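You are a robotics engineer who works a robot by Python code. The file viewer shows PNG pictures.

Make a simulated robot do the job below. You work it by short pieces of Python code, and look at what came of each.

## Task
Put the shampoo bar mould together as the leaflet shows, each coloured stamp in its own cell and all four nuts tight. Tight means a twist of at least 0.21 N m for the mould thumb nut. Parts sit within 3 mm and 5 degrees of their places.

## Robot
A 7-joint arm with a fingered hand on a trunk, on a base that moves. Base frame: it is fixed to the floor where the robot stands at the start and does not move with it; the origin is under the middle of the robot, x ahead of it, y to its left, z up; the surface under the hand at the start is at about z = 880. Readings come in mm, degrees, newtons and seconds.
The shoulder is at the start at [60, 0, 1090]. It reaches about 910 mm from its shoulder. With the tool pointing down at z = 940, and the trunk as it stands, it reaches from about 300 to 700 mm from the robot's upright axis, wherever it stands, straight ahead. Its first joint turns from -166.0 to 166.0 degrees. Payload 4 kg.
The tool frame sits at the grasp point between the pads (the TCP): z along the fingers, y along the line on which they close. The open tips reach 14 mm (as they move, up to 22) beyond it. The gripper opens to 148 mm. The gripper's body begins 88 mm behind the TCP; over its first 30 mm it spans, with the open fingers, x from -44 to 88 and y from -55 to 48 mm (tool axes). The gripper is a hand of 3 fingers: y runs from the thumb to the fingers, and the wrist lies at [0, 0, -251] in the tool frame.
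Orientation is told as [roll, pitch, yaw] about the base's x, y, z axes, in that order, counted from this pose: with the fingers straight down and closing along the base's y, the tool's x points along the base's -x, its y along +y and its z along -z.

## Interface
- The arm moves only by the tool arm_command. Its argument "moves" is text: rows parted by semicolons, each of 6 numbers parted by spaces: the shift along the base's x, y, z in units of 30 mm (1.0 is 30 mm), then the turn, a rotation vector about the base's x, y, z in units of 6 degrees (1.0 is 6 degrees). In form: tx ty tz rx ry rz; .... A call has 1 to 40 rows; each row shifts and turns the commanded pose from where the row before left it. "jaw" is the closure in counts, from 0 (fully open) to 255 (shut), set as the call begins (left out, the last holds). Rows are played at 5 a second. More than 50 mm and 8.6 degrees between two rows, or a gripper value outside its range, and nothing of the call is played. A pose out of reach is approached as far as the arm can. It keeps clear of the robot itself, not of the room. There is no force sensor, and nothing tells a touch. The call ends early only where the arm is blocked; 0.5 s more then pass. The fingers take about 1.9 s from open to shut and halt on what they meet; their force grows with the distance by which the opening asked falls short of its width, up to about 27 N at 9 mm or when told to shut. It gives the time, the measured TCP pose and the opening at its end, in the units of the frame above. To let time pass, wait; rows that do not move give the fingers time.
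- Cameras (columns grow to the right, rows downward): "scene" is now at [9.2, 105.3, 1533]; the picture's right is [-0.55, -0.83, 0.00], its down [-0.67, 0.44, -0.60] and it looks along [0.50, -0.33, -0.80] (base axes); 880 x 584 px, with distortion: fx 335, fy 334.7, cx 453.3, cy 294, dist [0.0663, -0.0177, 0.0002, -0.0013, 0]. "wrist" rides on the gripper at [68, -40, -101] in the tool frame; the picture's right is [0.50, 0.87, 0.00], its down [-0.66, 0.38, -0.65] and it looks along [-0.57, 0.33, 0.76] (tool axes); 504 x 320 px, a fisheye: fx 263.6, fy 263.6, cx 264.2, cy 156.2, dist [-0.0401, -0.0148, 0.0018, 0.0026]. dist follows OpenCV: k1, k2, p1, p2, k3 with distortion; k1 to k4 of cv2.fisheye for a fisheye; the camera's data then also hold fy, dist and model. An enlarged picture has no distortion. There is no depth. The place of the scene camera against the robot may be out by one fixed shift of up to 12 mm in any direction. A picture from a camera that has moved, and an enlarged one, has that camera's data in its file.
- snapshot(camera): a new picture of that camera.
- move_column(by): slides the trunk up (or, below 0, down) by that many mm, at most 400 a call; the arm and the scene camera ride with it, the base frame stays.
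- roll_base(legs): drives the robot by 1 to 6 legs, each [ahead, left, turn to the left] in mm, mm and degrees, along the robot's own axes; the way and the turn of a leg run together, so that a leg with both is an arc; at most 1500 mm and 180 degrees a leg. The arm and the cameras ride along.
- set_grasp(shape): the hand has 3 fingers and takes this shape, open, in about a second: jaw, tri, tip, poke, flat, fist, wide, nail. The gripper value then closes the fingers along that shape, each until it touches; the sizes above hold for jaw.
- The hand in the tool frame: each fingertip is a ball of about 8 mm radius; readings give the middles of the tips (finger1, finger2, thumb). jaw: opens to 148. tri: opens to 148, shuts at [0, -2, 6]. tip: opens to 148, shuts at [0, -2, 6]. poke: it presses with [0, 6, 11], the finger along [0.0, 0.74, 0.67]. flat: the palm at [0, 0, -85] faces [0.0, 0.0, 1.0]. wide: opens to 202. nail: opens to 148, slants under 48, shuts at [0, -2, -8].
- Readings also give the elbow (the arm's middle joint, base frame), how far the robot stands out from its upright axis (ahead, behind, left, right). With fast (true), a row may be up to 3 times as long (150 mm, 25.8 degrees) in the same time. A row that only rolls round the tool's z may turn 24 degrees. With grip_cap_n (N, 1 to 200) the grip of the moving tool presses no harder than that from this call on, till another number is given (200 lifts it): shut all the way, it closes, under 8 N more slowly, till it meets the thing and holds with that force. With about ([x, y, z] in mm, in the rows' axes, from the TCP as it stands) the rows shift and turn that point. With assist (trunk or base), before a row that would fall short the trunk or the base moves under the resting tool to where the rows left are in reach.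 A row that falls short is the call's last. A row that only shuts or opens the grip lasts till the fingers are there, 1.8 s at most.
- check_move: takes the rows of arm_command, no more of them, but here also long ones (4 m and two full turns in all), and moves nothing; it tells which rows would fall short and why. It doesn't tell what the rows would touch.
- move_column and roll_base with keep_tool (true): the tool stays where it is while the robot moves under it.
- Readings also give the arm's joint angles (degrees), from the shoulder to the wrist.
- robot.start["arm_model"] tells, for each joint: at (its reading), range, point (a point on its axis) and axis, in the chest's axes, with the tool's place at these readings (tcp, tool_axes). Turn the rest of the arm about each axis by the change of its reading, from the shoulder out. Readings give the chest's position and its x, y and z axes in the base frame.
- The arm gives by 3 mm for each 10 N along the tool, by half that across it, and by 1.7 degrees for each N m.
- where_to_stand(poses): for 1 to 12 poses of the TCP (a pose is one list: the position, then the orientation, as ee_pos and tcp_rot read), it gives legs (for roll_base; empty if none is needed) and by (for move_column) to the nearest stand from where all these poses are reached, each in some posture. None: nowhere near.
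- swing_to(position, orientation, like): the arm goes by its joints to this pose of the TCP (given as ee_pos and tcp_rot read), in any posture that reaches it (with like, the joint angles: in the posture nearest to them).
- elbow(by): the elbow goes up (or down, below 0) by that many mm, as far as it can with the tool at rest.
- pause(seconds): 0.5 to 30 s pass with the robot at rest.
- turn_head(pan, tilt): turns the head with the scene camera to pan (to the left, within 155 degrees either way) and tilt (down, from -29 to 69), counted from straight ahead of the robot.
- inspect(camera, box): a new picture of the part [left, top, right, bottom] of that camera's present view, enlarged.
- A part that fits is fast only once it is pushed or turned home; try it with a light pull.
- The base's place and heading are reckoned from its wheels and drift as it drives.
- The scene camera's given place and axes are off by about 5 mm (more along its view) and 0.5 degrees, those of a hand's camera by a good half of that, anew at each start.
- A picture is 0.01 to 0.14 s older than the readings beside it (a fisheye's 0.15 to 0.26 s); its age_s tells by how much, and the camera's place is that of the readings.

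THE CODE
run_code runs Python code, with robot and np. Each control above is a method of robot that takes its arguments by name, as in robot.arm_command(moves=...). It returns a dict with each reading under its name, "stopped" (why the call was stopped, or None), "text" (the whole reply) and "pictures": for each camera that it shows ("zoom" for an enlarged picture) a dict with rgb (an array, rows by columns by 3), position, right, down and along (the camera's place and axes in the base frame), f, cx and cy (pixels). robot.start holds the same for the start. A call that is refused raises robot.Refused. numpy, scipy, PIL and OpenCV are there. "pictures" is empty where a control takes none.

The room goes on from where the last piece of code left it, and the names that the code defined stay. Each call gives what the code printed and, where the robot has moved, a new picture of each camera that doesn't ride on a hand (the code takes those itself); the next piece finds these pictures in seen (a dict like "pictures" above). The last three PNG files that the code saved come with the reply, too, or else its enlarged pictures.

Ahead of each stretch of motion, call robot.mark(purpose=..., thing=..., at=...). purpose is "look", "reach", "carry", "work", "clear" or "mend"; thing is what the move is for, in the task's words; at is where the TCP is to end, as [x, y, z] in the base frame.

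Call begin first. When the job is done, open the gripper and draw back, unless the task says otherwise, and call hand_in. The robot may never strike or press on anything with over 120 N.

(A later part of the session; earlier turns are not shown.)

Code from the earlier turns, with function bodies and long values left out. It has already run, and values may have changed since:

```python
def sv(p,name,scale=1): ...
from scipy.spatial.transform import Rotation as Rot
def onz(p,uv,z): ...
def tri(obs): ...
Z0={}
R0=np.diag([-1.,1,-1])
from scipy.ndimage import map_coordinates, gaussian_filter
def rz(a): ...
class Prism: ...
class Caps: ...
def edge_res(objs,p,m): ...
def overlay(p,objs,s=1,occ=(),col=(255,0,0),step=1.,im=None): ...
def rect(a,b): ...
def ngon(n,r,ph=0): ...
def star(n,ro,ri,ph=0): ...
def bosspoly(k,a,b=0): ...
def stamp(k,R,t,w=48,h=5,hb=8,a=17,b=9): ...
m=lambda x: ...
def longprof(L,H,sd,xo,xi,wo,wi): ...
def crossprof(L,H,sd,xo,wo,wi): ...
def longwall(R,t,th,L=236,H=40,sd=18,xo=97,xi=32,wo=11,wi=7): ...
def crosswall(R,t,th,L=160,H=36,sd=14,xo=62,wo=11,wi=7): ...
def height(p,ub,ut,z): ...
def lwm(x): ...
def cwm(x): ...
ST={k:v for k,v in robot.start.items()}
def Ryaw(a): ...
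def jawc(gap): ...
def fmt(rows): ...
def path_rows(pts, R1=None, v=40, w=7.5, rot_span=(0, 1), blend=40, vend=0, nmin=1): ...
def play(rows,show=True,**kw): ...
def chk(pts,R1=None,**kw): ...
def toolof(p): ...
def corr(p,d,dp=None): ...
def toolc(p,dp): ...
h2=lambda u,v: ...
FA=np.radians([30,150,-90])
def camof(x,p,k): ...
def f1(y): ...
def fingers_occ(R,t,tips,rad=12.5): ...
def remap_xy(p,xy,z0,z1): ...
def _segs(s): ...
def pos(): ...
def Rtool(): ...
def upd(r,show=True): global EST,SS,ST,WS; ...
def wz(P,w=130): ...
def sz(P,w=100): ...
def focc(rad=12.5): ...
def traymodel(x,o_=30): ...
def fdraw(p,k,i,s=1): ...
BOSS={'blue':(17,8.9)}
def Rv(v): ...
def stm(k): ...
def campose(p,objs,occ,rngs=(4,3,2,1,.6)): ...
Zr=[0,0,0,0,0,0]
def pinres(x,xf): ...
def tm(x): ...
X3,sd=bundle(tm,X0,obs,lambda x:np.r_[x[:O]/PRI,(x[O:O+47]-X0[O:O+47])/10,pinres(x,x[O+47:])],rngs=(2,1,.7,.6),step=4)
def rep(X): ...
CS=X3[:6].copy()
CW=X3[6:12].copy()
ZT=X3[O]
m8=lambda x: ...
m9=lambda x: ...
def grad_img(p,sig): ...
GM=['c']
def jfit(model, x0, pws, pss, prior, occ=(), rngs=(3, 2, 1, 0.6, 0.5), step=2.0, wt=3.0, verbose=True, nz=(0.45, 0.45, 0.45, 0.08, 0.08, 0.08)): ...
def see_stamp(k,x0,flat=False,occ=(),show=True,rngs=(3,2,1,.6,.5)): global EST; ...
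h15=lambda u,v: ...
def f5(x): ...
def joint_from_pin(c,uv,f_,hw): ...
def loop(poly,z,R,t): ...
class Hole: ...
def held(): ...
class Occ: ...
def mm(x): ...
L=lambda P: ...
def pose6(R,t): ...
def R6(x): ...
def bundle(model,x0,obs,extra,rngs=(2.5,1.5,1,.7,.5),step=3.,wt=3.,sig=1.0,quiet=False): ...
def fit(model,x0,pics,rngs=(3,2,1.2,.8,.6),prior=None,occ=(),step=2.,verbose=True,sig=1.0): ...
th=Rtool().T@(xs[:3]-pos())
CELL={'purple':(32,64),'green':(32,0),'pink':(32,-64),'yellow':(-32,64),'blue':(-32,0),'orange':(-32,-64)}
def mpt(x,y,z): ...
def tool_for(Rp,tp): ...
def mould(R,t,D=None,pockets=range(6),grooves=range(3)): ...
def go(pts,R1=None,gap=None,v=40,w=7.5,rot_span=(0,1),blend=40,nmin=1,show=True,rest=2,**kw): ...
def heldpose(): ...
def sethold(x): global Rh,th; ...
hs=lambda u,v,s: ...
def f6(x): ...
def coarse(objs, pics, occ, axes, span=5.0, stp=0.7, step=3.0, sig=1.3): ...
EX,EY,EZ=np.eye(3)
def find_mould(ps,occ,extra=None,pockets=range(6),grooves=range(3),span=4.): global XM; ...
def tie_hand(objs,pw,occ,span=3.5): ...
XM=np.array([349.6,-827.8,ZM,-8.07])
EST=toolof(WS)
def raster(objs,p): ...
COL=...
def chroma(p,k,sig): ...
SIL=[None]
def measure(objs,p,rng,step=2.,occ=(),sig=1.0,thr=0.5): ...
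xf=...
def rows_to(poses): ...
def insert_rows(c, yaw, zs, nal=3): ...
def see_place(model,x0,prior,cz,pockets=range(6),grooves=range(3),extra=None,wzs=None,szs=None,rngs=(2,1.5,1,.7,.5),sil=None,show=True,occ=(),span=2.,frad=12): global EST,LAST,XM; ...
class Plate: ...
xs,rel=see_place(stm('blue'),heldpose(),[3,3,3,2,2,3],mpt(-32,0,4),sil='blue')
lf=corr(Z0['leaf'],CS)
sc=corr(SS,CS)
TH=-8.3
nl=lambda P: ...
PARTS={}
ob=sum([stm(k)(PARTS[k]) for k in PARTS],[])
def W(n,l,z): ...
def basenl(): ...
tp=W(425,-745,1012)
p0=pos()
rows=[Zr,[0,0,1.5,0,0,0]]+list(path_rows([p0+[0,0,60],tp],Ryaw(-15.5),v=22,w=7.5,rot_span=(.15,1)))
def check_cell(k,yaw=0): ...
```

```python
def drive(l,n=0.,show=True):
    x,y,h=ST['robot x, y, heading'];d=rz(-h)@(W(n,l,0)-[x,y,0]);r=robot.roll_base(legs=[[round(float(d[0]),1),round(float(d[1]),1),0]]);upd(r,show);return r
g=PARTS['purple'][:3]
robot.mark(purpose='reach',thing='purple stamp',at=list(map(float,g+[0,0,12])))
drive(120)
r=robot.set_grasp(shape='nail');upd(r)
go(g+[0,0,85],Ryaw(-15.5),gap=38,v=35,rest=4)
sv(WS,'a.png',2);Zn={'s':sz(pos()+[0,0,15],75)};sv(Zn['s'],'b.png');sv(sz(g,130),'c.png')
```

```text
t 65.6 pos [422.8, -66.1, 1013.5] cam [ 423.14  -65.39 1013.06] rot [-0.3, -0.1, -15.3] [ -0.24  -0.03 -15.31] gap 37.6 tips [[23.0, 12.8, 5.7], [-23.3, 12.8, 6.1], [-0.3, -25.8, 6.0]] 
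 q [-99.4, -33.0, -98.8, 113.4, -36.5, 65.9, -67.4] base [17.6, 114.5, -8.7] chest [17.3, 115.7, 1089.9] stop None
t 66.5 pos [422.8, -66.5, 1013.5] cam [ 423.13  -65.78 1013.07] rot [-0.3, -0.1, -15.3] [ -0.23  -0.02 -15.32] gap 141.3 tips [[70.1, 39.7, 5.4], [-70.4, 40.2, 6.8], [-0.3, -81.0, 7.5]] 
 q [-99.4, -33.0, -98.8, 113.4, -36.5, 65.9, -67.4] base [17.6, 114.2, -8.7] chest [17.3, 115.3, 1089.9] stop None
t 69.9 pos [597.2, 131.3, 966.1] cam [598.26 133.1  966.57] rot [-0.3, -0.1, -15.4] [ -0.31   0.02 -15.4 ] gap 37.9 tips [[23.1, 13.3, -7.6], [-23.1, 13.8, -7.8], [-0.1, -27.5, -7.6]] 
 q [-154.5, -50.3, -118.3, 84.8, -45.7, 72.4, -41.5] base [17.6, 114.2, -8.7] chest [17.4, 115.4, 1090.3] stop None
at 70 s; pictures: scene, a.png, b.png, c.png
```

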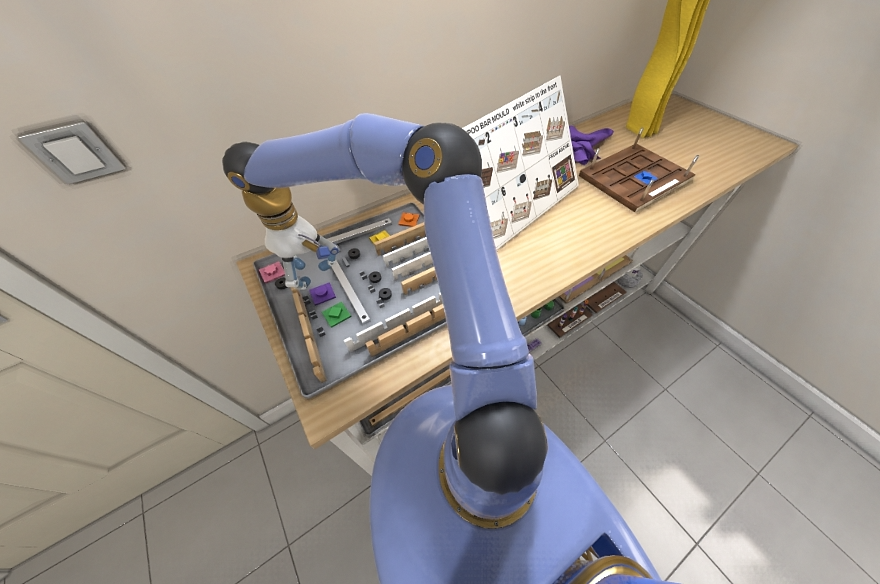

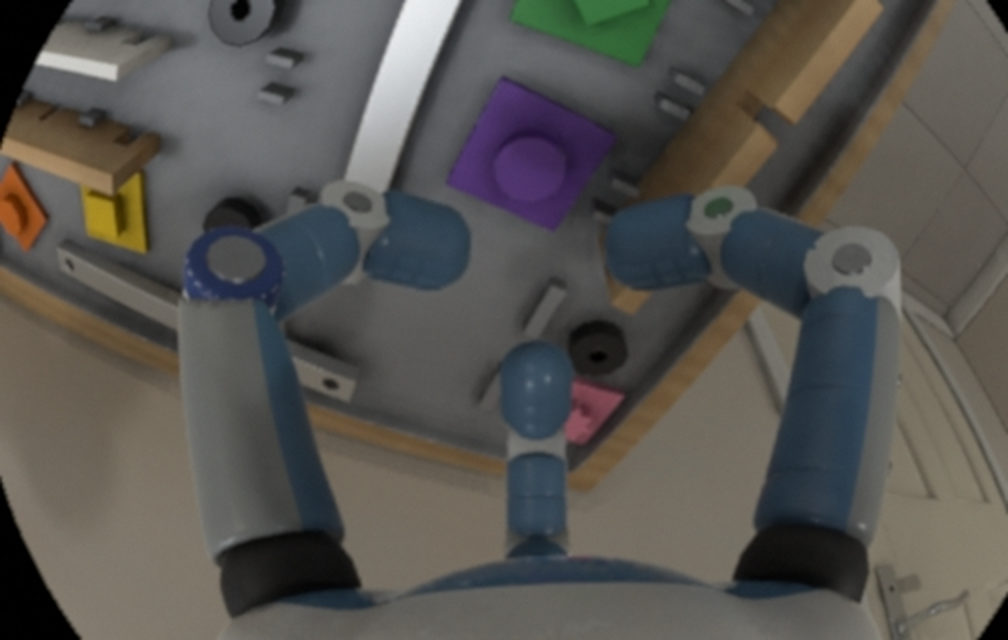

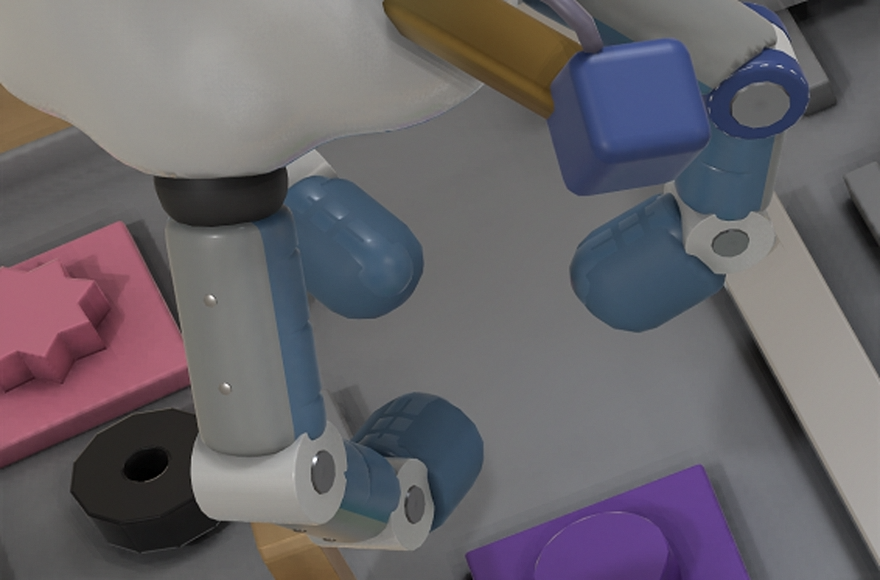

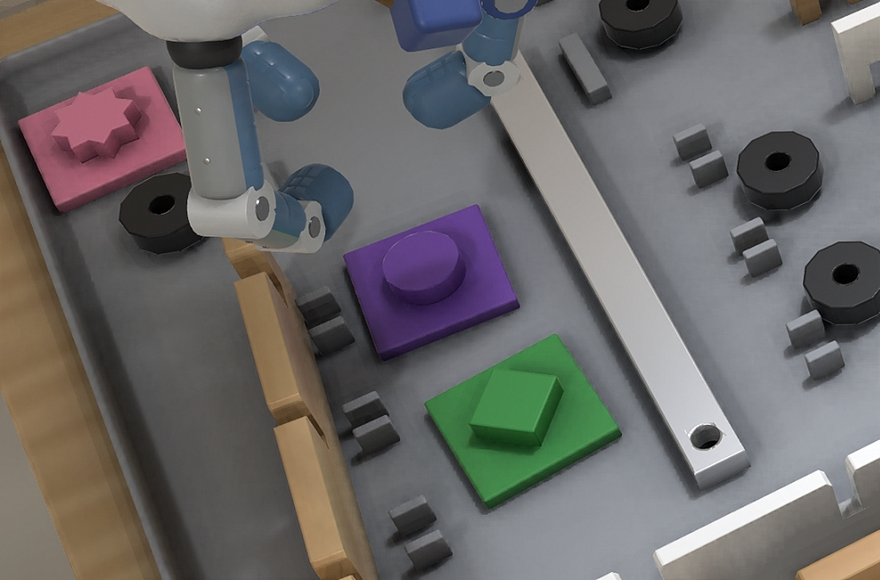

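```python
ws=corr(WS,CW)
print('thumb',joint_from_pin(ws,h2(236,261),2,8),joint_from_pin(ws,h2(356,203),2,8),joint_from_pin(Zn['s'],(758,103),2,8),joint_from_pin(Zn['s'],(730,242),2,8))
print('f1',joint_from_pin(ws,h2(851,259),0,8.9),joint_from_pin(ws,h2(718,208),0,8))
def fjoints(tp,i):
    r=np.hypot(tp[0],tp[1]);z=tp[2]
    if z<-2: return np.interp(r,[8,27,32],[54,64,66]),np.interp(r,[8,27,32],[-43,-44,-44]),r+17.5,z-7.5
    if i==2: return np.interp(r,[8,31,82],[50,58.7,67]),np.interp(r,[8,31,82],[-36,-39,-44]),r+np.interp(r,[8,31,82],[12,9,-2]),z-np.interp(r,[8,31,82],[15,17,19])
    return np.interp(r,[8,31,82],[45,56.3,66]),np.interp(r,[8,31,82],[-39,-40.4,-46]),r+np.interp(r,[8,31,82],[17,14.6,-3.5]),z-np.interp(r,[8,31,82],[11,13.5,19.6])
def fingers_occ(R,t,tips,rad=12.5):
    o=[]
    for i,tp in enumerate(tips):
        tp=np.array(tp,float);e=np.array([np.cos(FA[i]),np.sin(FA[i]),0]);z=np.array([0,0,1.]);rm,zm,rd,zd=fjoints(tp,i)
        d=tp-(e*rd+z*zd);d/=np.linalg.norm(d);bk=e*d[2]-z*(d@e)
        P=[(e*36+z*-92,e*rm+z*zm,rad+1.5),(e*rm+z*zm,e*rd+z*zd,rad),(e*rd+z*zd+bk*2,tp+bk*2,rad)]
        for a,b,rr in P: o.append(Caps(t+R@a,t+R@b,rr))
    o.append(Caps(t+R@[0,0,-130],t+R@[0,0,-250],56));o.append(Caps(t+R@[76,-44,-112],t+R@[30,-17,-135],0.1));o[-1]=SceneOnly(Caps(t+R@[78,-45,-114],t+R@[35,-20,-135],19))
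    return o
class SceneOnly:
    def __init__(s,o): s.o=o
    def hides(s,X,C): return s.o.hides(X,C) if C[2]>1400 else np.zeros(len(X),bool)
def see_flat(k,x0,occ=(),span=6,show=True):
    # a stamp lying on the tray: scene camera at known height, then tie the hand camera to it
    global EST
    x0=np.array(x0,float);ps=sz(x0[:3]+[0,0,8],55);O_=focc(12.5)+list(occ);GM[0]='c';SIL[0]=None
    x0[:3]+=coarse(stm(k)(x0),[ps],O_,[EX,EY],span,.5,1.5);SIL[0]=k;GM[0]='h'
    x=fit(stm(k),x0,[ps],(2,1.5,1,.6),[5,5,.01,.001,.001,5],O_,1.);pw=wz(x[:3]+[0,0,8],150 if pos()[2]<940 else 110);ob=stm(k)(x)
    SIL[0]=None;GM[0]='c';d=-coarse(ob,[pw],O_,[EX,EY],4,.5,1.5);SIL[0]=k;GM[0]='h'
    dp,sd=bundle(lambda y:ob,np.r_[d,0,0,0],[((lambda y:corr(pw,CW,y)),O_)],lambda y:y/[3,3,.6,.1,.1,.15],rngs=(1.5,1,.7,.5),step=1.);SIL[0]=None
    EST=toolc(WS,dp);print('hand',dp,'part - tool',x[:3]-pos())
    if show: overlay(corr(pw,CW,dp),ob,1.4,O_).save('a.png');overlay(ps,ob,1,O_).save('b.png')
    return x
xp=see_flat('purple',PARTS['purple'])
pc=sz(g,130);print(height(pc,[354,337],[346,324],ZT),height(pc,[399,440],[391,424],ZT))
print(onz(pc,[[310,295],[330,325],[360,402],[375,427],[410,505],[425,541]],ZT+10)-xp[:3])
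```

```text
thumb [ 62.74 -41.98] [ 48.52 -12.09] [ 64.22 -40.98] [ 50.07 -10.81]
f1 [ 63.4 -44. ] [ 47.17 -13.84]
[(383, 0.11)]
fit [597.82 130.36 882.36  -0.     0.   -13.75] sd [0.04 0.03 0.01 0.   0.   0.1 ]
[(376, 0.04)]
hand [-1.86 -1.69 -0.25  0.    0.04 -0.07] part - tool [  1.41  -1.05 -83.96]
(array([596.95, 161.95, 882.36]), np.float64(7.900000000001796), np.float64(0.23047138890490426)) (array([548.17, 171.25, 882.36]), np.float64(9.50000000000216), np.float64(1.445822096211142))
[[ 16.98  35.17  10.  ]
 [  0.62  36.15  10.  ]
 [-35.13  43.89  10.  ]
 [-47.55  45.02  10.  ]
 [-82.5   51.3   10.  ]
 [-97.83  54.37  10.  ]]
at 70 s; pictures: a.png, b.png
```

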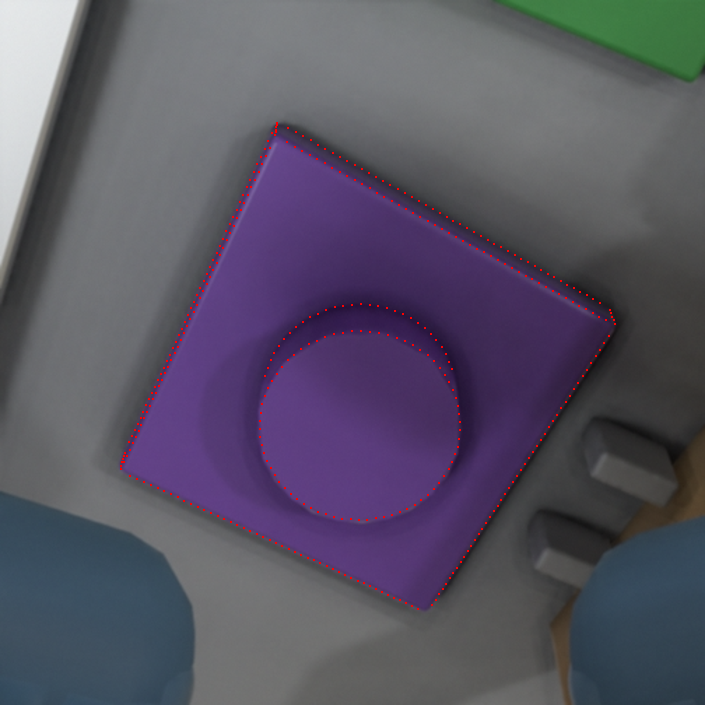

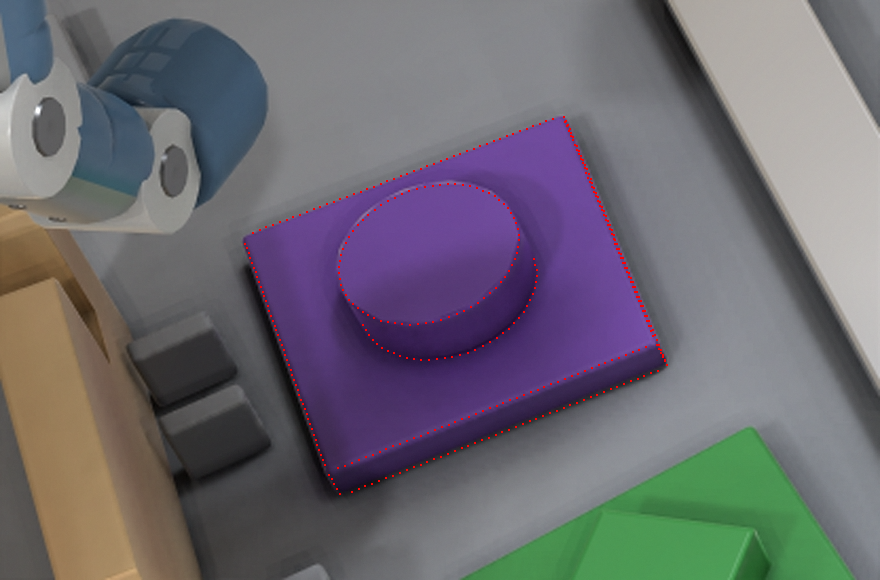

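```python
t=xp[:3]+[0,0,10.5]
go([t+[0,0,35],t],Ryaw(-15.5),v=14,rot_span=(0,.5))
xp=see_flat('purple',xp,span=1.5)
```

```text
t 72.0 pos [598.1, 128.4, 892.6] cam [597.48 130.53 892.11] rot [0.1, -0.2, -15.3] [  0.14  -0.17 -15.37] gap 37.9 tips [[23.2, 14.0, -8.0], [-23.1, 13.8, -7.8], [-0.1, -27.5, -7.6]] 
 q [-154.4, -57.4, -120.0, 88.7, -53.2, 65.6, -37.2] base [17.6, 114.2, -8.7] chest [17.5, 115.4, 1089.8] stop None
[(207, 0.11)]
fit [598.42 130.21 882.36   0.     0.   -13.41] sd [0.05 0.07 0.01 0.   0.   0.23]
[(222, 0.07)]
hand [-0.76 -0.8   0.83 -0.02 -0.02  0.06] part - tool [  1.69   0.49 -10.57]
at 72 s; pictures: scene, a.png, b.png
```

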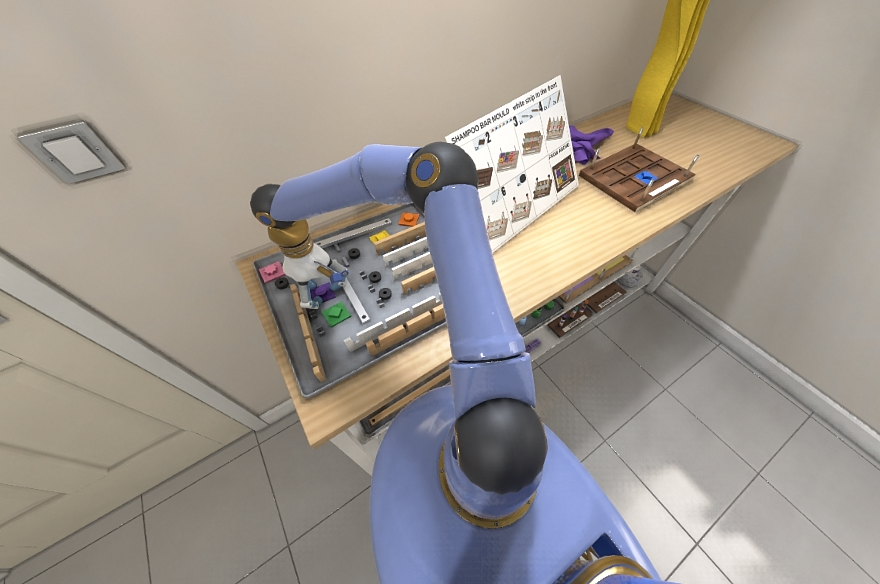

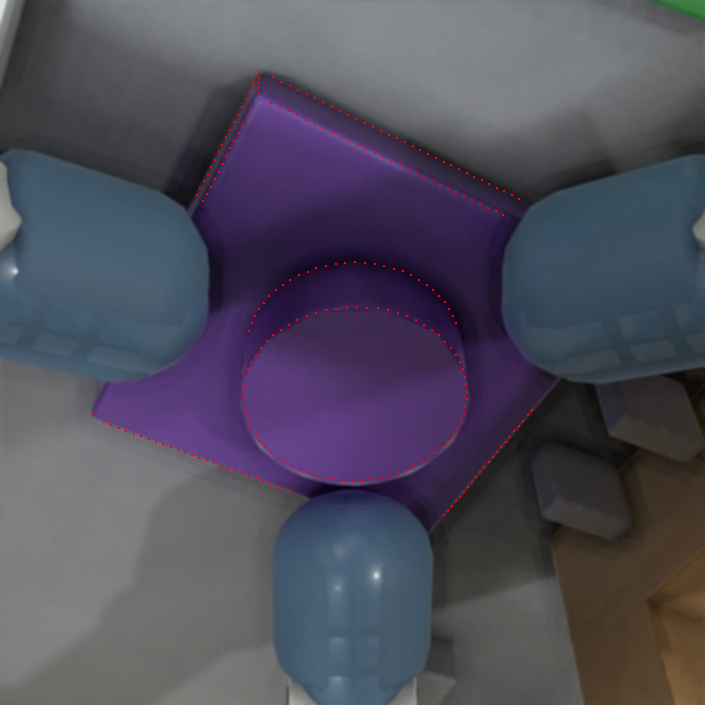

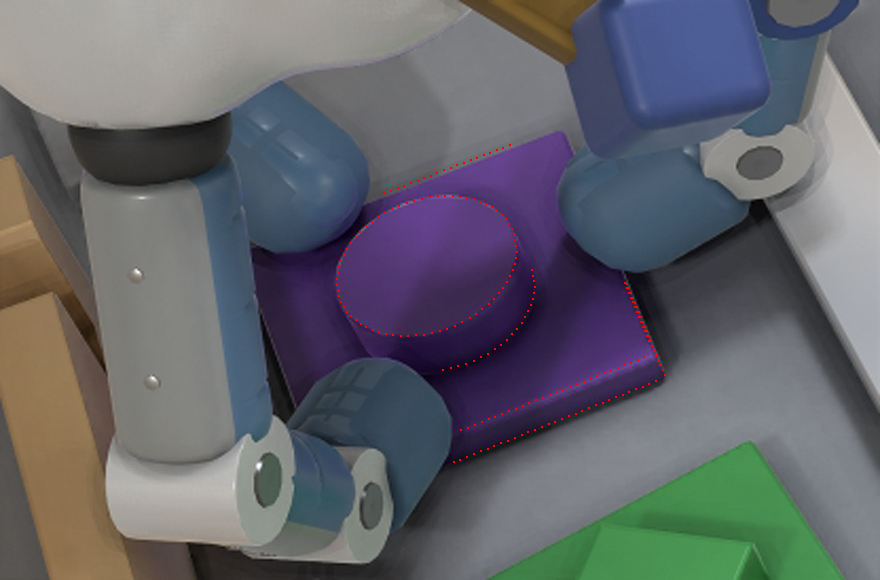

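```python
play([Zr]*5,jaw=255,grip_cap_n=5)
def see_held(model,x0,sil=None,prior=(3,3,3,3,3,5),occ=(),dp0=None,wzs=None,szs=None,show=True,rngs=(2.5,1.5,1,.7,.5),span=0):
    # part in the hand; both cameras, the hand camera with its own small offset
    global EST
    x0=np.array(x0,float);c=x0[:3]+[0,0,8];pw=[wz(P,w) for P,w in (wzs or [(c,170)])];ps=[sz(P,w) for P,w in (szs or [(c,55)])]
    dp0=np.zeros(6) if dp0 is None else dp0;EST=toolc(WS,dp0);O_=focc(12)+list(occ);GM[0]='h'
    if span: x0[:3]+=coarse(model(x0),[corr(q,CW,dp0) for q in pw],O_,[EX,EY,EZ],span,.5,1.5)
    SIL[0]=sil;X0_=np.r_[x0,dp0];pr=np.r_[prior,1.3,1.3,.6,.08,.08,.1]
    obs=[((lambda x,q=q:corr(q,CW,x[6:])),O_) for q in pw]+[((lambda x,q=q:q),O_) for q in ps]
    x,sd=bundle(lambda x:model(x[:6]),X0_,obs,lambda x:(x-X0_)/pr,rngs,1.2);SIL[0]=None;EST=toolc(WS,x[6:]);sethold(x[:6])
    print('part',x[:6],'hand',x[6:],'in tool',th,'tips in part',((pos()+np.array(ST['fingertips'])@Rtool().T-x[:3])@R6(x)).round(1).tolist())
    if show: overlay(corr(pw[0],CW,x[6:]),model(x[:6]),1.4,O_).save('a.png');overlay(ps[0],model(x[:6]),1,O_).save('b.png')
    return x[:6]
DP=np.array([-1,-1,.3,0,0,0])
xs=see_held(stm('purple'),xp,'purple',dp0=DP)
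```

```text
t 74.0 pos [598.2, 128.4, 892.7] cam [597.51 130.55 892.23] rot [0.1, -0.3, -15.2] [  0.16  -0.19 -15.36] gap 22.8 tips [[15.7, 9.4, -8.7], [-16.1, 9.1, -8.9], [-0.1, -19.7, -9.1]] 
 q [-154.4, -57.4, -120.0, 88.7, -53.2, 65.6, -37.2] base [17.6, 114.2, -8.7] chest [17.5, 115.4, 1089.8] stop None
[(107, 0.1), (106, 0.07)]
part [599.32 128.89 878.92   1.85   0.27 -11.56] hand [-1.17 -1.28  0.6  -0.01 -0.01  0.01] in tool [-2.93  0.39 13.93] tips in part [[-18.3, 10.9, 22.1], [13.4, 8.5, 22.8], [-4.5, -19.2, 23.5]]
at 74 s; pictures: scene, a.png, b.png
```

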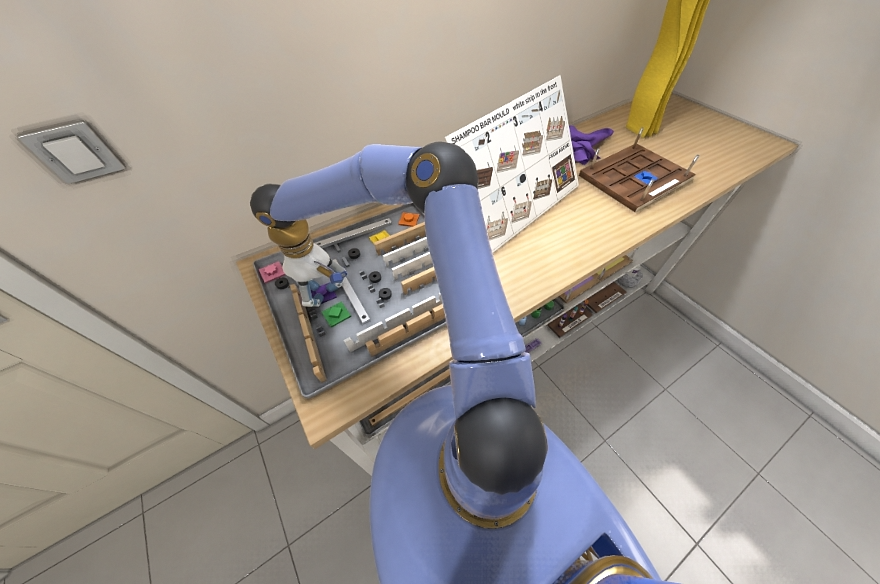

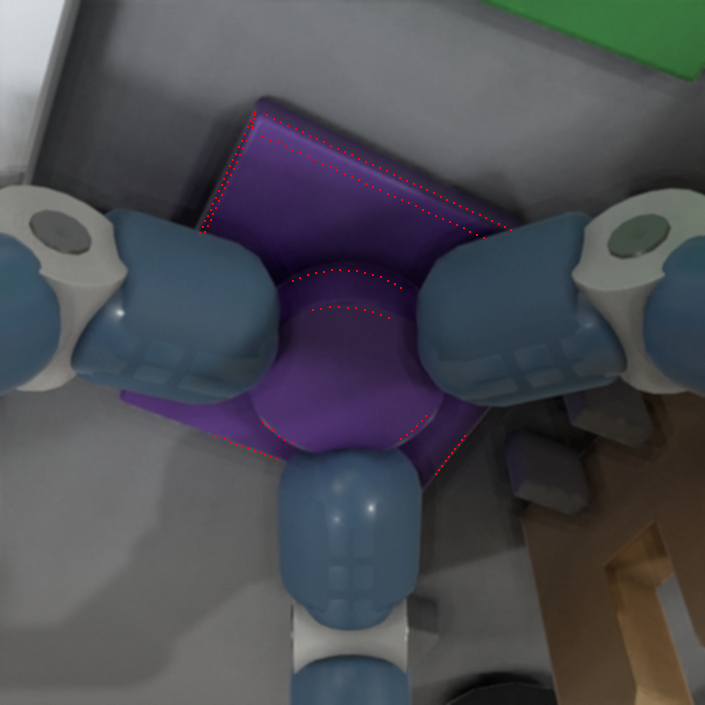

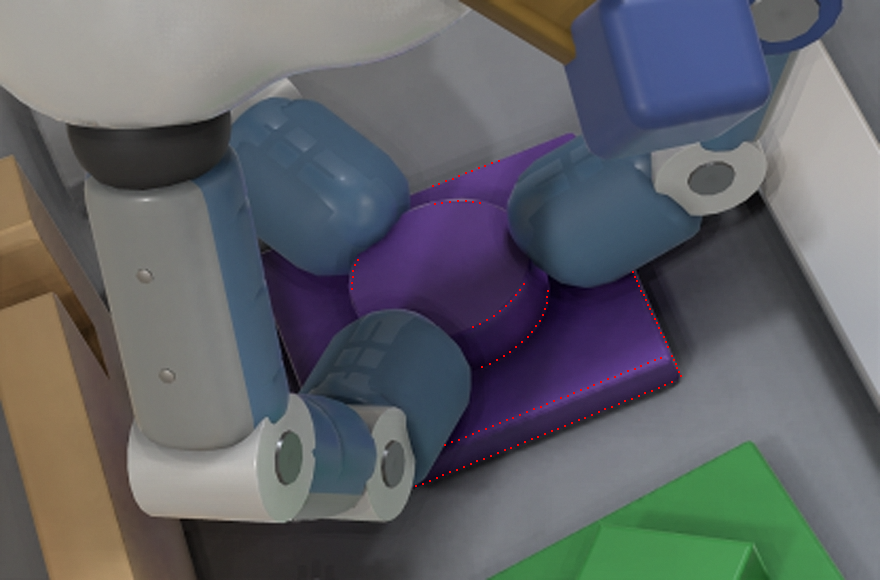

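```python
def chroma(p,k,sig):
    p=p.get('raw',p);key=('k2',k,sig)
    if key not in p:
        im=p['rgb'].astype(np.float32);im=np.stack([gaussian_filter(im[...,c],sig) for c in range(3)],-1)
        c=im@np.array(COL[k],np.float32)/(im.mean(2)+12);p[key]=np.tanh(c/.3)*45
    return p[key]
xs=see_held(stm('purple'),xp,'purple',prior=(3,3,.1,.1,.1,5),dp0=DP,show=False)
robot.mark(purpose='carry',thing='purple stamp',at=list(map(float,pos()+[0,0,70])))
play([[0,0,d,0,0,0] for d in (3,6,8,10,12,13,11,7)]+[Zr,Zr])
EST=toolc(WS,DP);xs=see_held(stm('purple'),heldpose(),'purple',dp0=DP)
```

```text
[(137, 0.07), (136, 0.09)]
part [596.39 128.89 882.36   0.02   0.01 -12.8 ] hand [-0.73 -0.98  0.52 -0.    0.   -0.  ] in tool [ 0.23 -0.79 10.39] tips in part [[-15.1, 10.8, 19.1], [16.7, 9.1, 19.4], [-0.6, -19.0, 19.4]]
t 76.5 pos [598.7, 130.4, 963.8] cam [598.88 131.1  964.16] rot [0.1, -0.3, -15.2] [  0.01  -0.21 -15.35] gap 0.0 tips [[6.4, 4.8, -6.6], [-7.3, 4.3, -6.2], [-0.4, -6.1, -7.0]] 
 q [-153.0, -52.6, -114.9, 85.0, -48.7, 73.4, -39.9] base [17.6, 114.2, -8.7] chest [17.4, 115.4, 1089.8] stop None
[(40, 0.09), (16, 0.08)]
part [599.03 130.   952.48   0.22   0.52 -13.22] hand [-0.71  0.36  0.42  0.   -0.    0.  ] in tool [-1.18 -1.19 12.11] tips in part [[-7.6, 6.3, 18.6], [6.1, 5.3, 18.4], [-1.2, -4.8, 19.1]]
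at 76 s; pictures: scene, a.png, b.png
```

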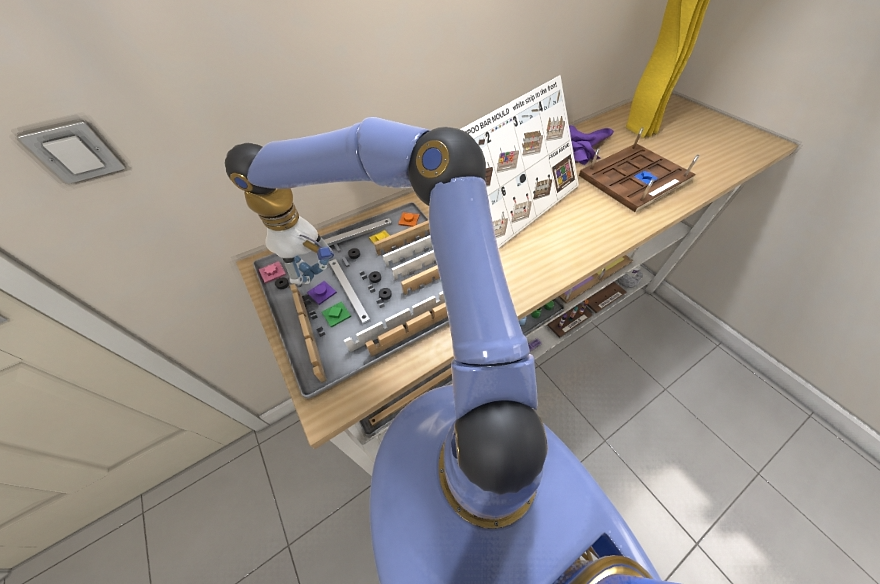

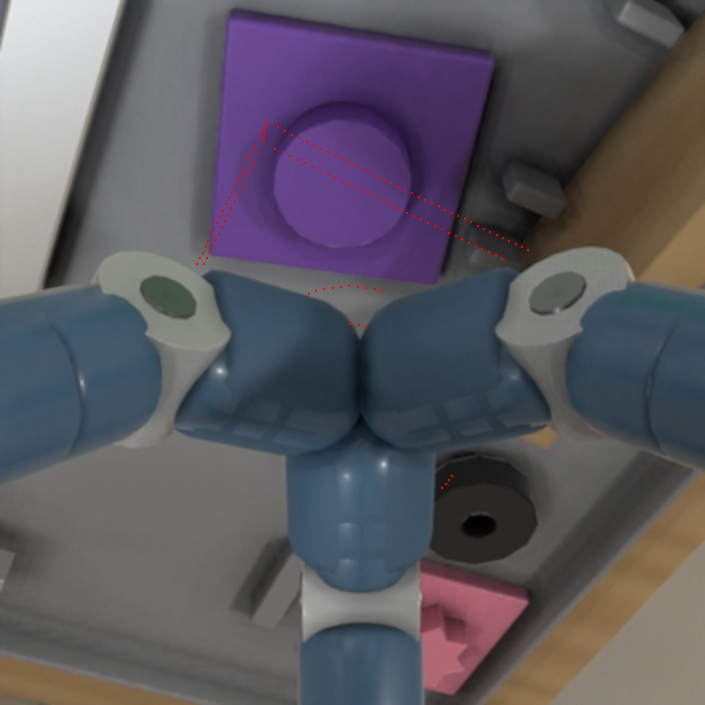

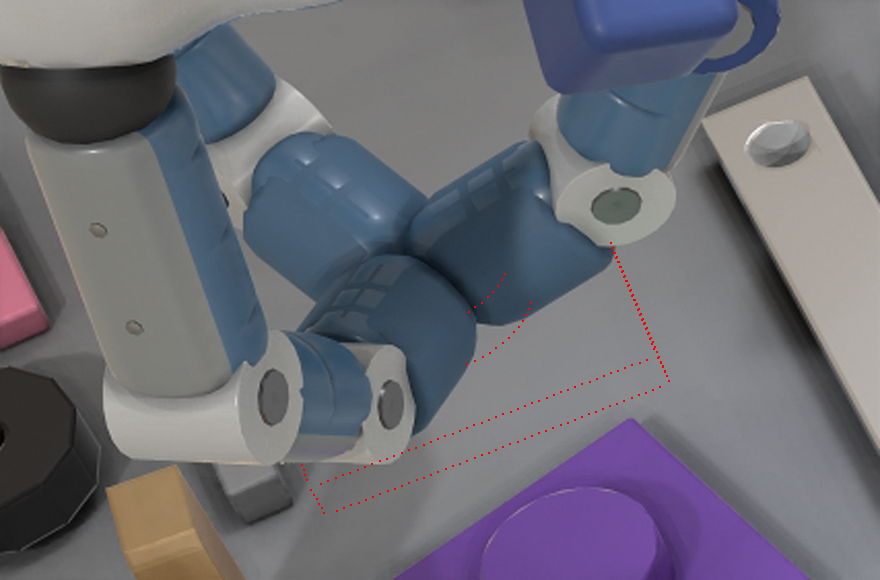

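```python
best=None
ps=sz(xp[:3]+[0,0,8],55);GM[0]='c'
def find_yaw(k,x0,p,occ,yaws,span=8):
    GM[0]='c';SIL[0]=None;res=[]
    for y_ in yaws:
        x=np.array(x0,float);x[5]=y_;x[:3]+=coarse(stm(k)(x),[p],occ,[EX,EY],span,.7,2)
        m_=measure(stm(k)(x),p,1.5,1.5,occ);res.append((np.sum(m_[4]*(abs(edge_res(stm(k)(x),p,m_))<.5)),x))
    return max(res,key=lambda a:a[0])[1]
x=find_yaw('purple',xp,ps,focc(),range(-10,12,3));xp=see_flat('purple',x,span=1.5,show=False)
t=xp[:3]+[0,0,7.6]
robot.mark(purpose='mend',thing='purple stamp',at=list(map(float,t)))
go([t+[0,0,30],t+[0,0,8],t],Ryaw(-15.5),gap=38,v=11,rot_span=(0,.5),rest=3)
xp=see_flat('purple',xp,span=1.5)
```

```text
[(389, 0.11)]
fit [601.87 129.74 882.36  -0.     0.     5.18] sd [0.04 0.03 0.01 0.   0.   0.11]
[(326, 0.09)]
hand [-0.89  0.38 -0.81  0.03 -0.02 -0.02] part - tool [  3.88  -1.75 -80.99]
t 79.2 pos [601.4, 128.2, 890.8] cam [601.38 129.03 890.9 ] rot [0.3, 0.2, -15.6] [  0.21   0.12 -15.55] gap 36.6 tips [[22.9, 13.3, -8.0], [-23.5, 13.5, -8.6], [-0.3, -27.5, -8.3]] 
 q [-154.2, -59.0, -118.8, 87.5, -54.4, 67.0, -36.9] base [17.6, 114.2, -8.7] chest [17.5, 115.4, 1090.1] stop None
[(205, 0.09)]
fit [602.13 129.82 882.36  -0.     0.     5.21] sd [0.04 0.05 0.01 0.   0.   0.14]
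[(228, 0.08)]
hand [-0.94  0.11 -0.8   0.   -0.02  0.02] part - tool [ 1.69  0.68 -7.74]
at 79 s; pictures: scene, a.png, b.png
```

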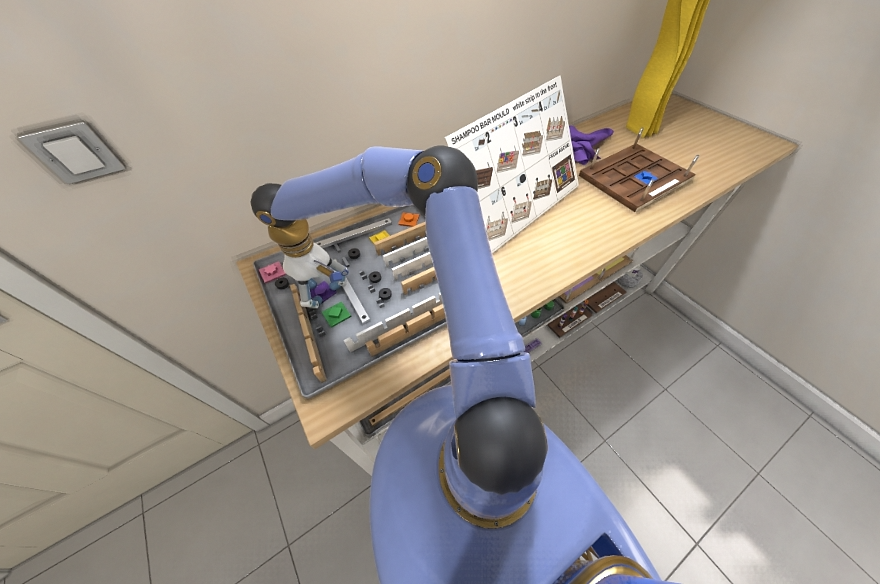

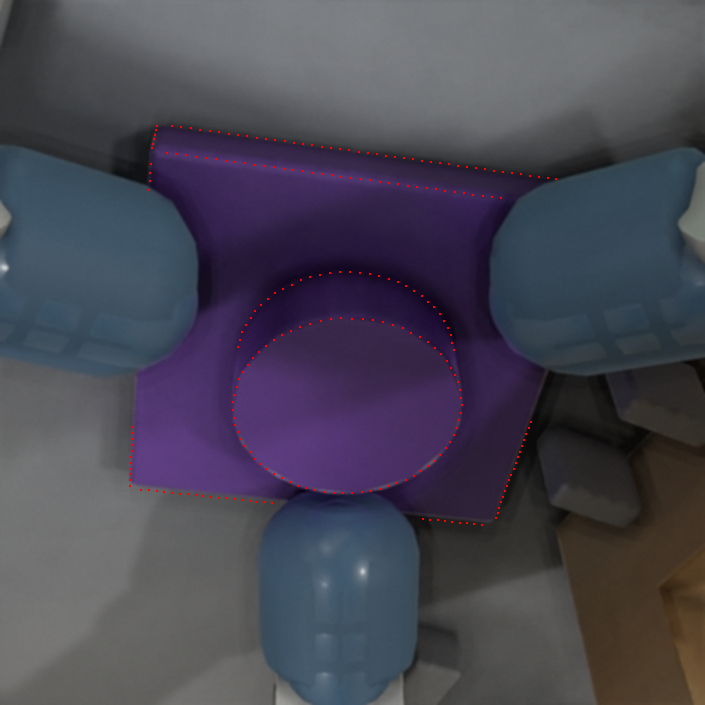

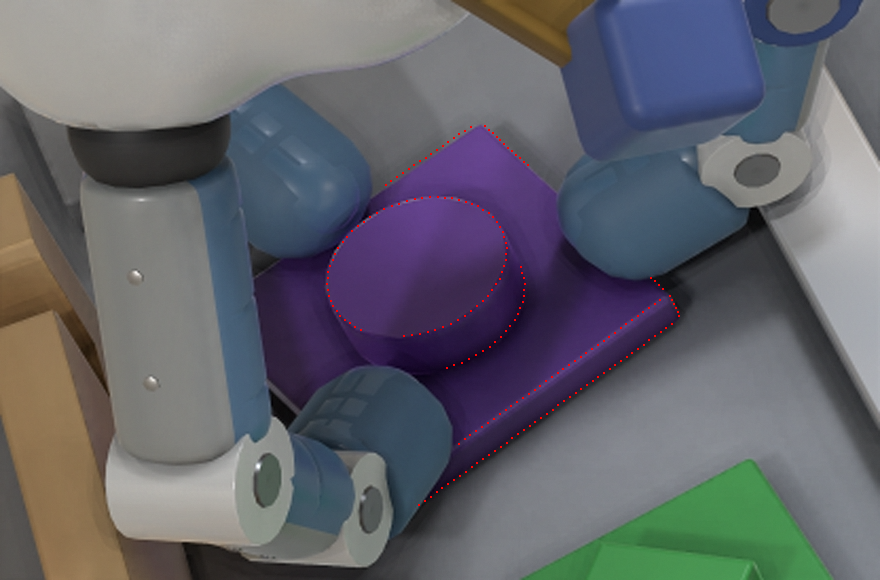

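```python
play([Zr]*3,jaw=255,grip_cap_n=5)
DP=np.array([-.9,0,0,0,0,0])
xs=see_held(stm('purple'),xp,'purple',prior=(3,3,.3,.5,.5,5),dp0=DP)
sv(sz(pos()+[0,0,5],40),'c.png')
```

```text
t 80.8 pos [601.4, 128.3, 890.6] cam [601.37 129.13 890.69] rot [0.3, 0.2, -15.6] [  0.21   0.13 -15.56] gap 23.5 tips [[15.1, 8.0, -7.8], [-17.3, 8.4, -9.0], [0.2, -19.6, -9.7]] 
 q [-154.2, -59.0, -118.8, 87.5, -54.4, 66.9, -36.9] base [17.6, 114.2, -8.7] chest [17.5, 115.4, 1090.1] stop None
[(131, 0.1), (132, 0.1)]
part [601.59 127.74 882.64   0.03   0.35   6.12] hand [-0.55  0.03 -1.08  0.01  0.01 -0.02] in tool [-1.14 -1.19  6.96] tips in part [[-11.8, 14.5, 14.8], [18.5, 2.9, 16.1], [-8.1, -16.7, 16.6]]
at 81 s; pictures: scene, a.png, b.png, c.png
```

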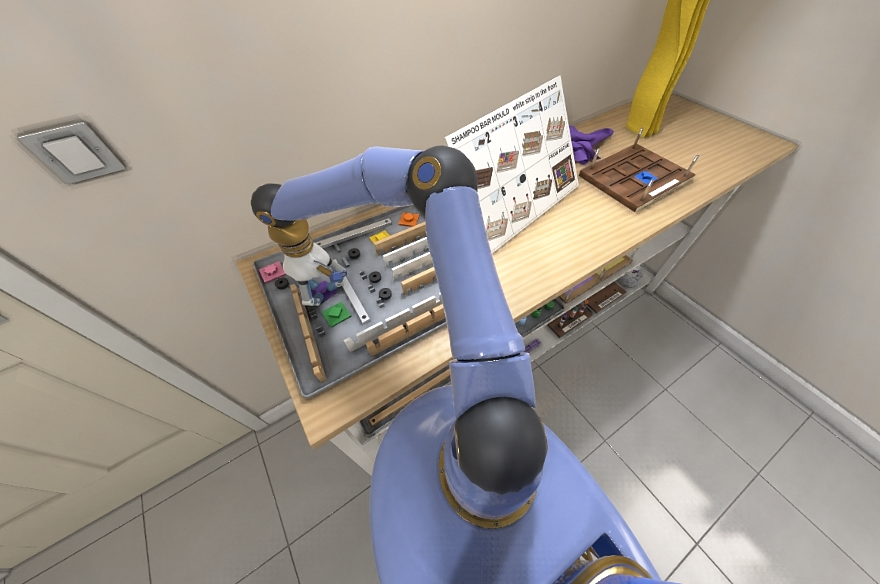

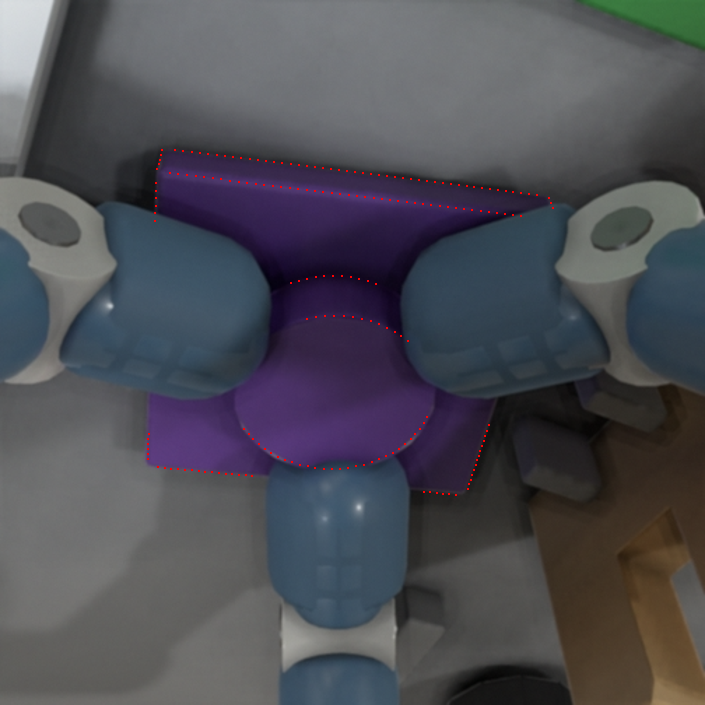

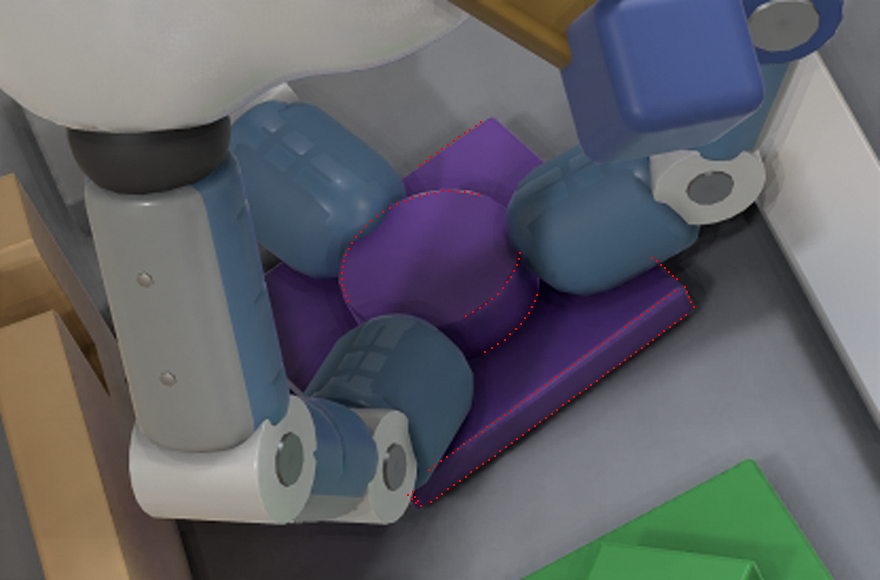

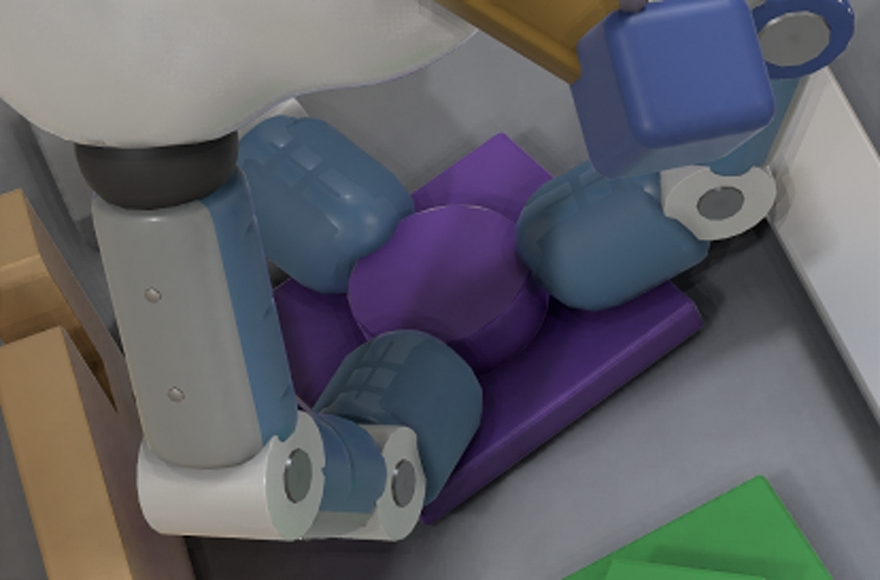

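```python
robot.mark(purpose='carry',thing='purple stamp',at=list(map(float,pos()+[0,0,16])))
play([[0,0,d,0,0,0] for d in (3,5,5,3)]+[Zr,Zr])
EST=toolc(WS,DP);xs=see_held(stm('purple'),heldpose(),'purple',dp0=DP)
```

```text
t 82.1 pos [601.4, 128.9, 905.9] cam [600.55 129.53 906.31] rot [0.3, 0.2, -15.6] [  0.23   0.04 -15.62] gap 23.5 tips [[15.1, 8.0, -7.8], [-17.3, 8.4, -9.0], [0.2, -19.6, -9.7]] 
 q [-153.8, -57.9, -117.7, 86.8, -53.4, 68.6, -37.5] base [17.6, 114.2, -8.7] chest [17.5, 115.4, 1090.1] stop None
[(153, 0.11), (130, 0.04)]
part [600.13 128.38 900.65  -0.56   1.13   5.63] hand [-0.46  0.37  0.25 -0.01 -0.03  0.02] in tool [-0.45 -1.47  5.9 ] tips in part [[-11.4, 14.3, 13.6], [19.0, 2.9, 15.4], [-7.5, -16.8, 15.2]]
at 82 s; pictures: scene, a.png, b.png
```

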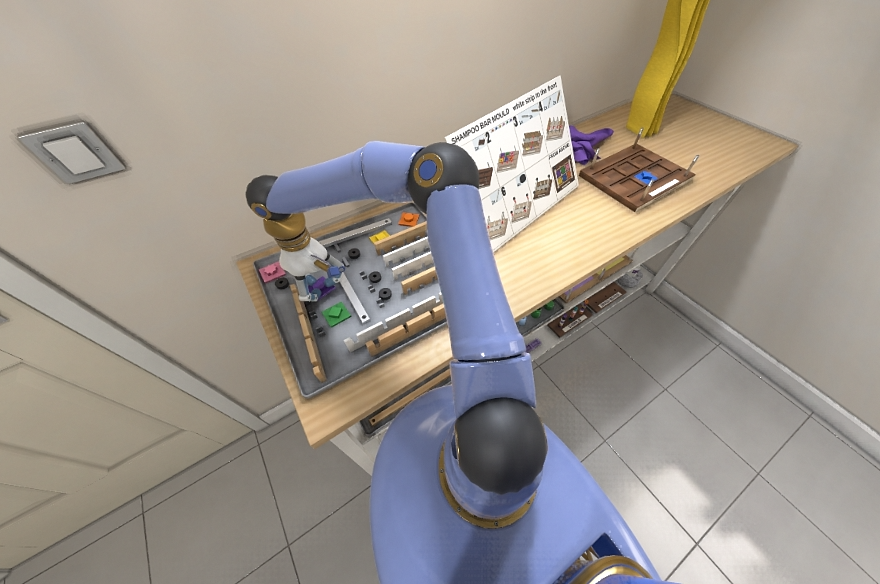

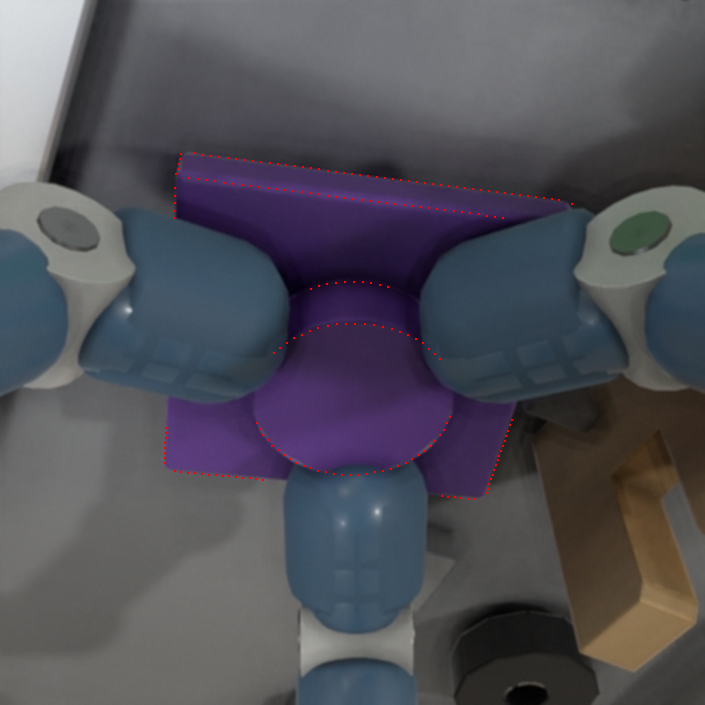

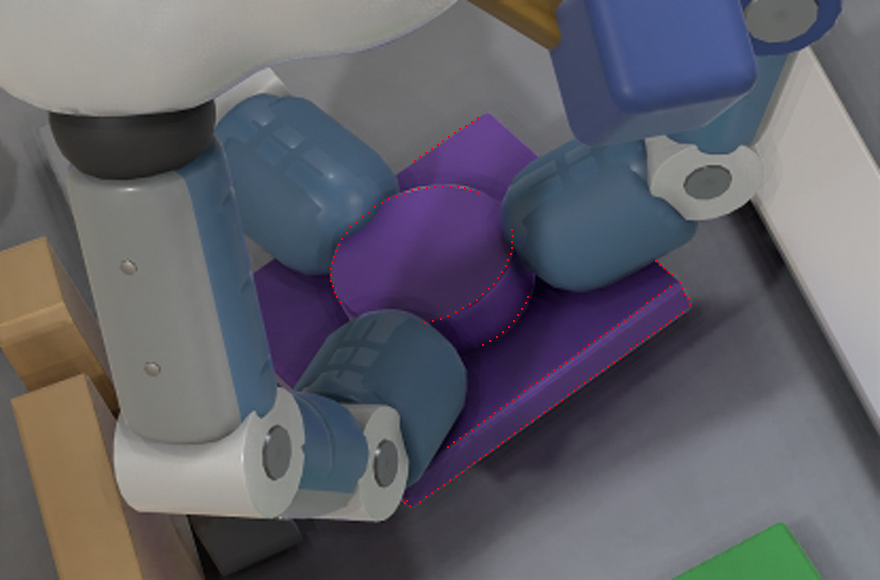

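```python
def yawof(R): return Rot.from_matrix(R@R0).as_euler('xyz',degrees=True)[2]
def to_cell_travel(k,yaw=0,lift=45,z=990,stand=-605,lat=-100):
    Rg,tg=tool_for(rz(XM[3]+yaw),mpt(*CELL[k],8));robot.mark(purpose='carry',thing=k+' stamp',at=list(map(float,tg-[0,0,13])))
    p0=pos();b=basenl();q=W(435,b[1]+lat,z)
    go([[p0[0],p0[1],max(p0[2]+lift,965)],q],Ryaw(yawof(Rg)),v=35,rot_span=(.25,1),blend=25,rest=0,show=False);print(ST['finger_gap'],ST['fingertips'],ST['joint angles'])
    drive(stand)
def locate_mould(span=10,extra=None,occ=(),**kw):
    pm=[sz(mpt(0,55,0),115),sz(mpt(0,-55,0),115)];O_=focc(14)+list(occ);M=find_mould(pm,O_,extra,span=span,**kw);print('mould',XM,nl(XM[:3]))
    im=overlay(pm[0],M(XM),1,O_,step=2.5);im.save('c.png')
to_cell_travel('purple')
locate_mould(occ=stm('purple')(heldpose()))
```

```text
23.3 [[15.1, 8.0, -7.8], [-17.3, 8.4, -9.0], [0.2, -19.6, -9.7]] [-104.3, -37.9, -99.6, 114.8, -42.0, 65.0, -46.2]
t 89.6 pos [334.1, -780.1, 988.8] cam [ 334.6  -780.34  988.28] rot [0.0, 0.1, -28.2] [ -0.12   0.03 -28.33] gap 22.8 tips [[15.1, 8.0, -7.8], [-17.4, 7.9, -9.1], [-0.2, -19.7, -8.2]] 
 q [-104.4, -37.9, -99.6, 114.8, -42.0, 65.0, -46.2] base [-86.1, -620.8, -7.7] chest [-85.2, -623.8, 1090.8] stop None
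mould [ 350.19 -831.81  899.4    -8.03] [ 466.6  -772.54  899.4 ]
at 90 s; pictures: scene, c.png
```

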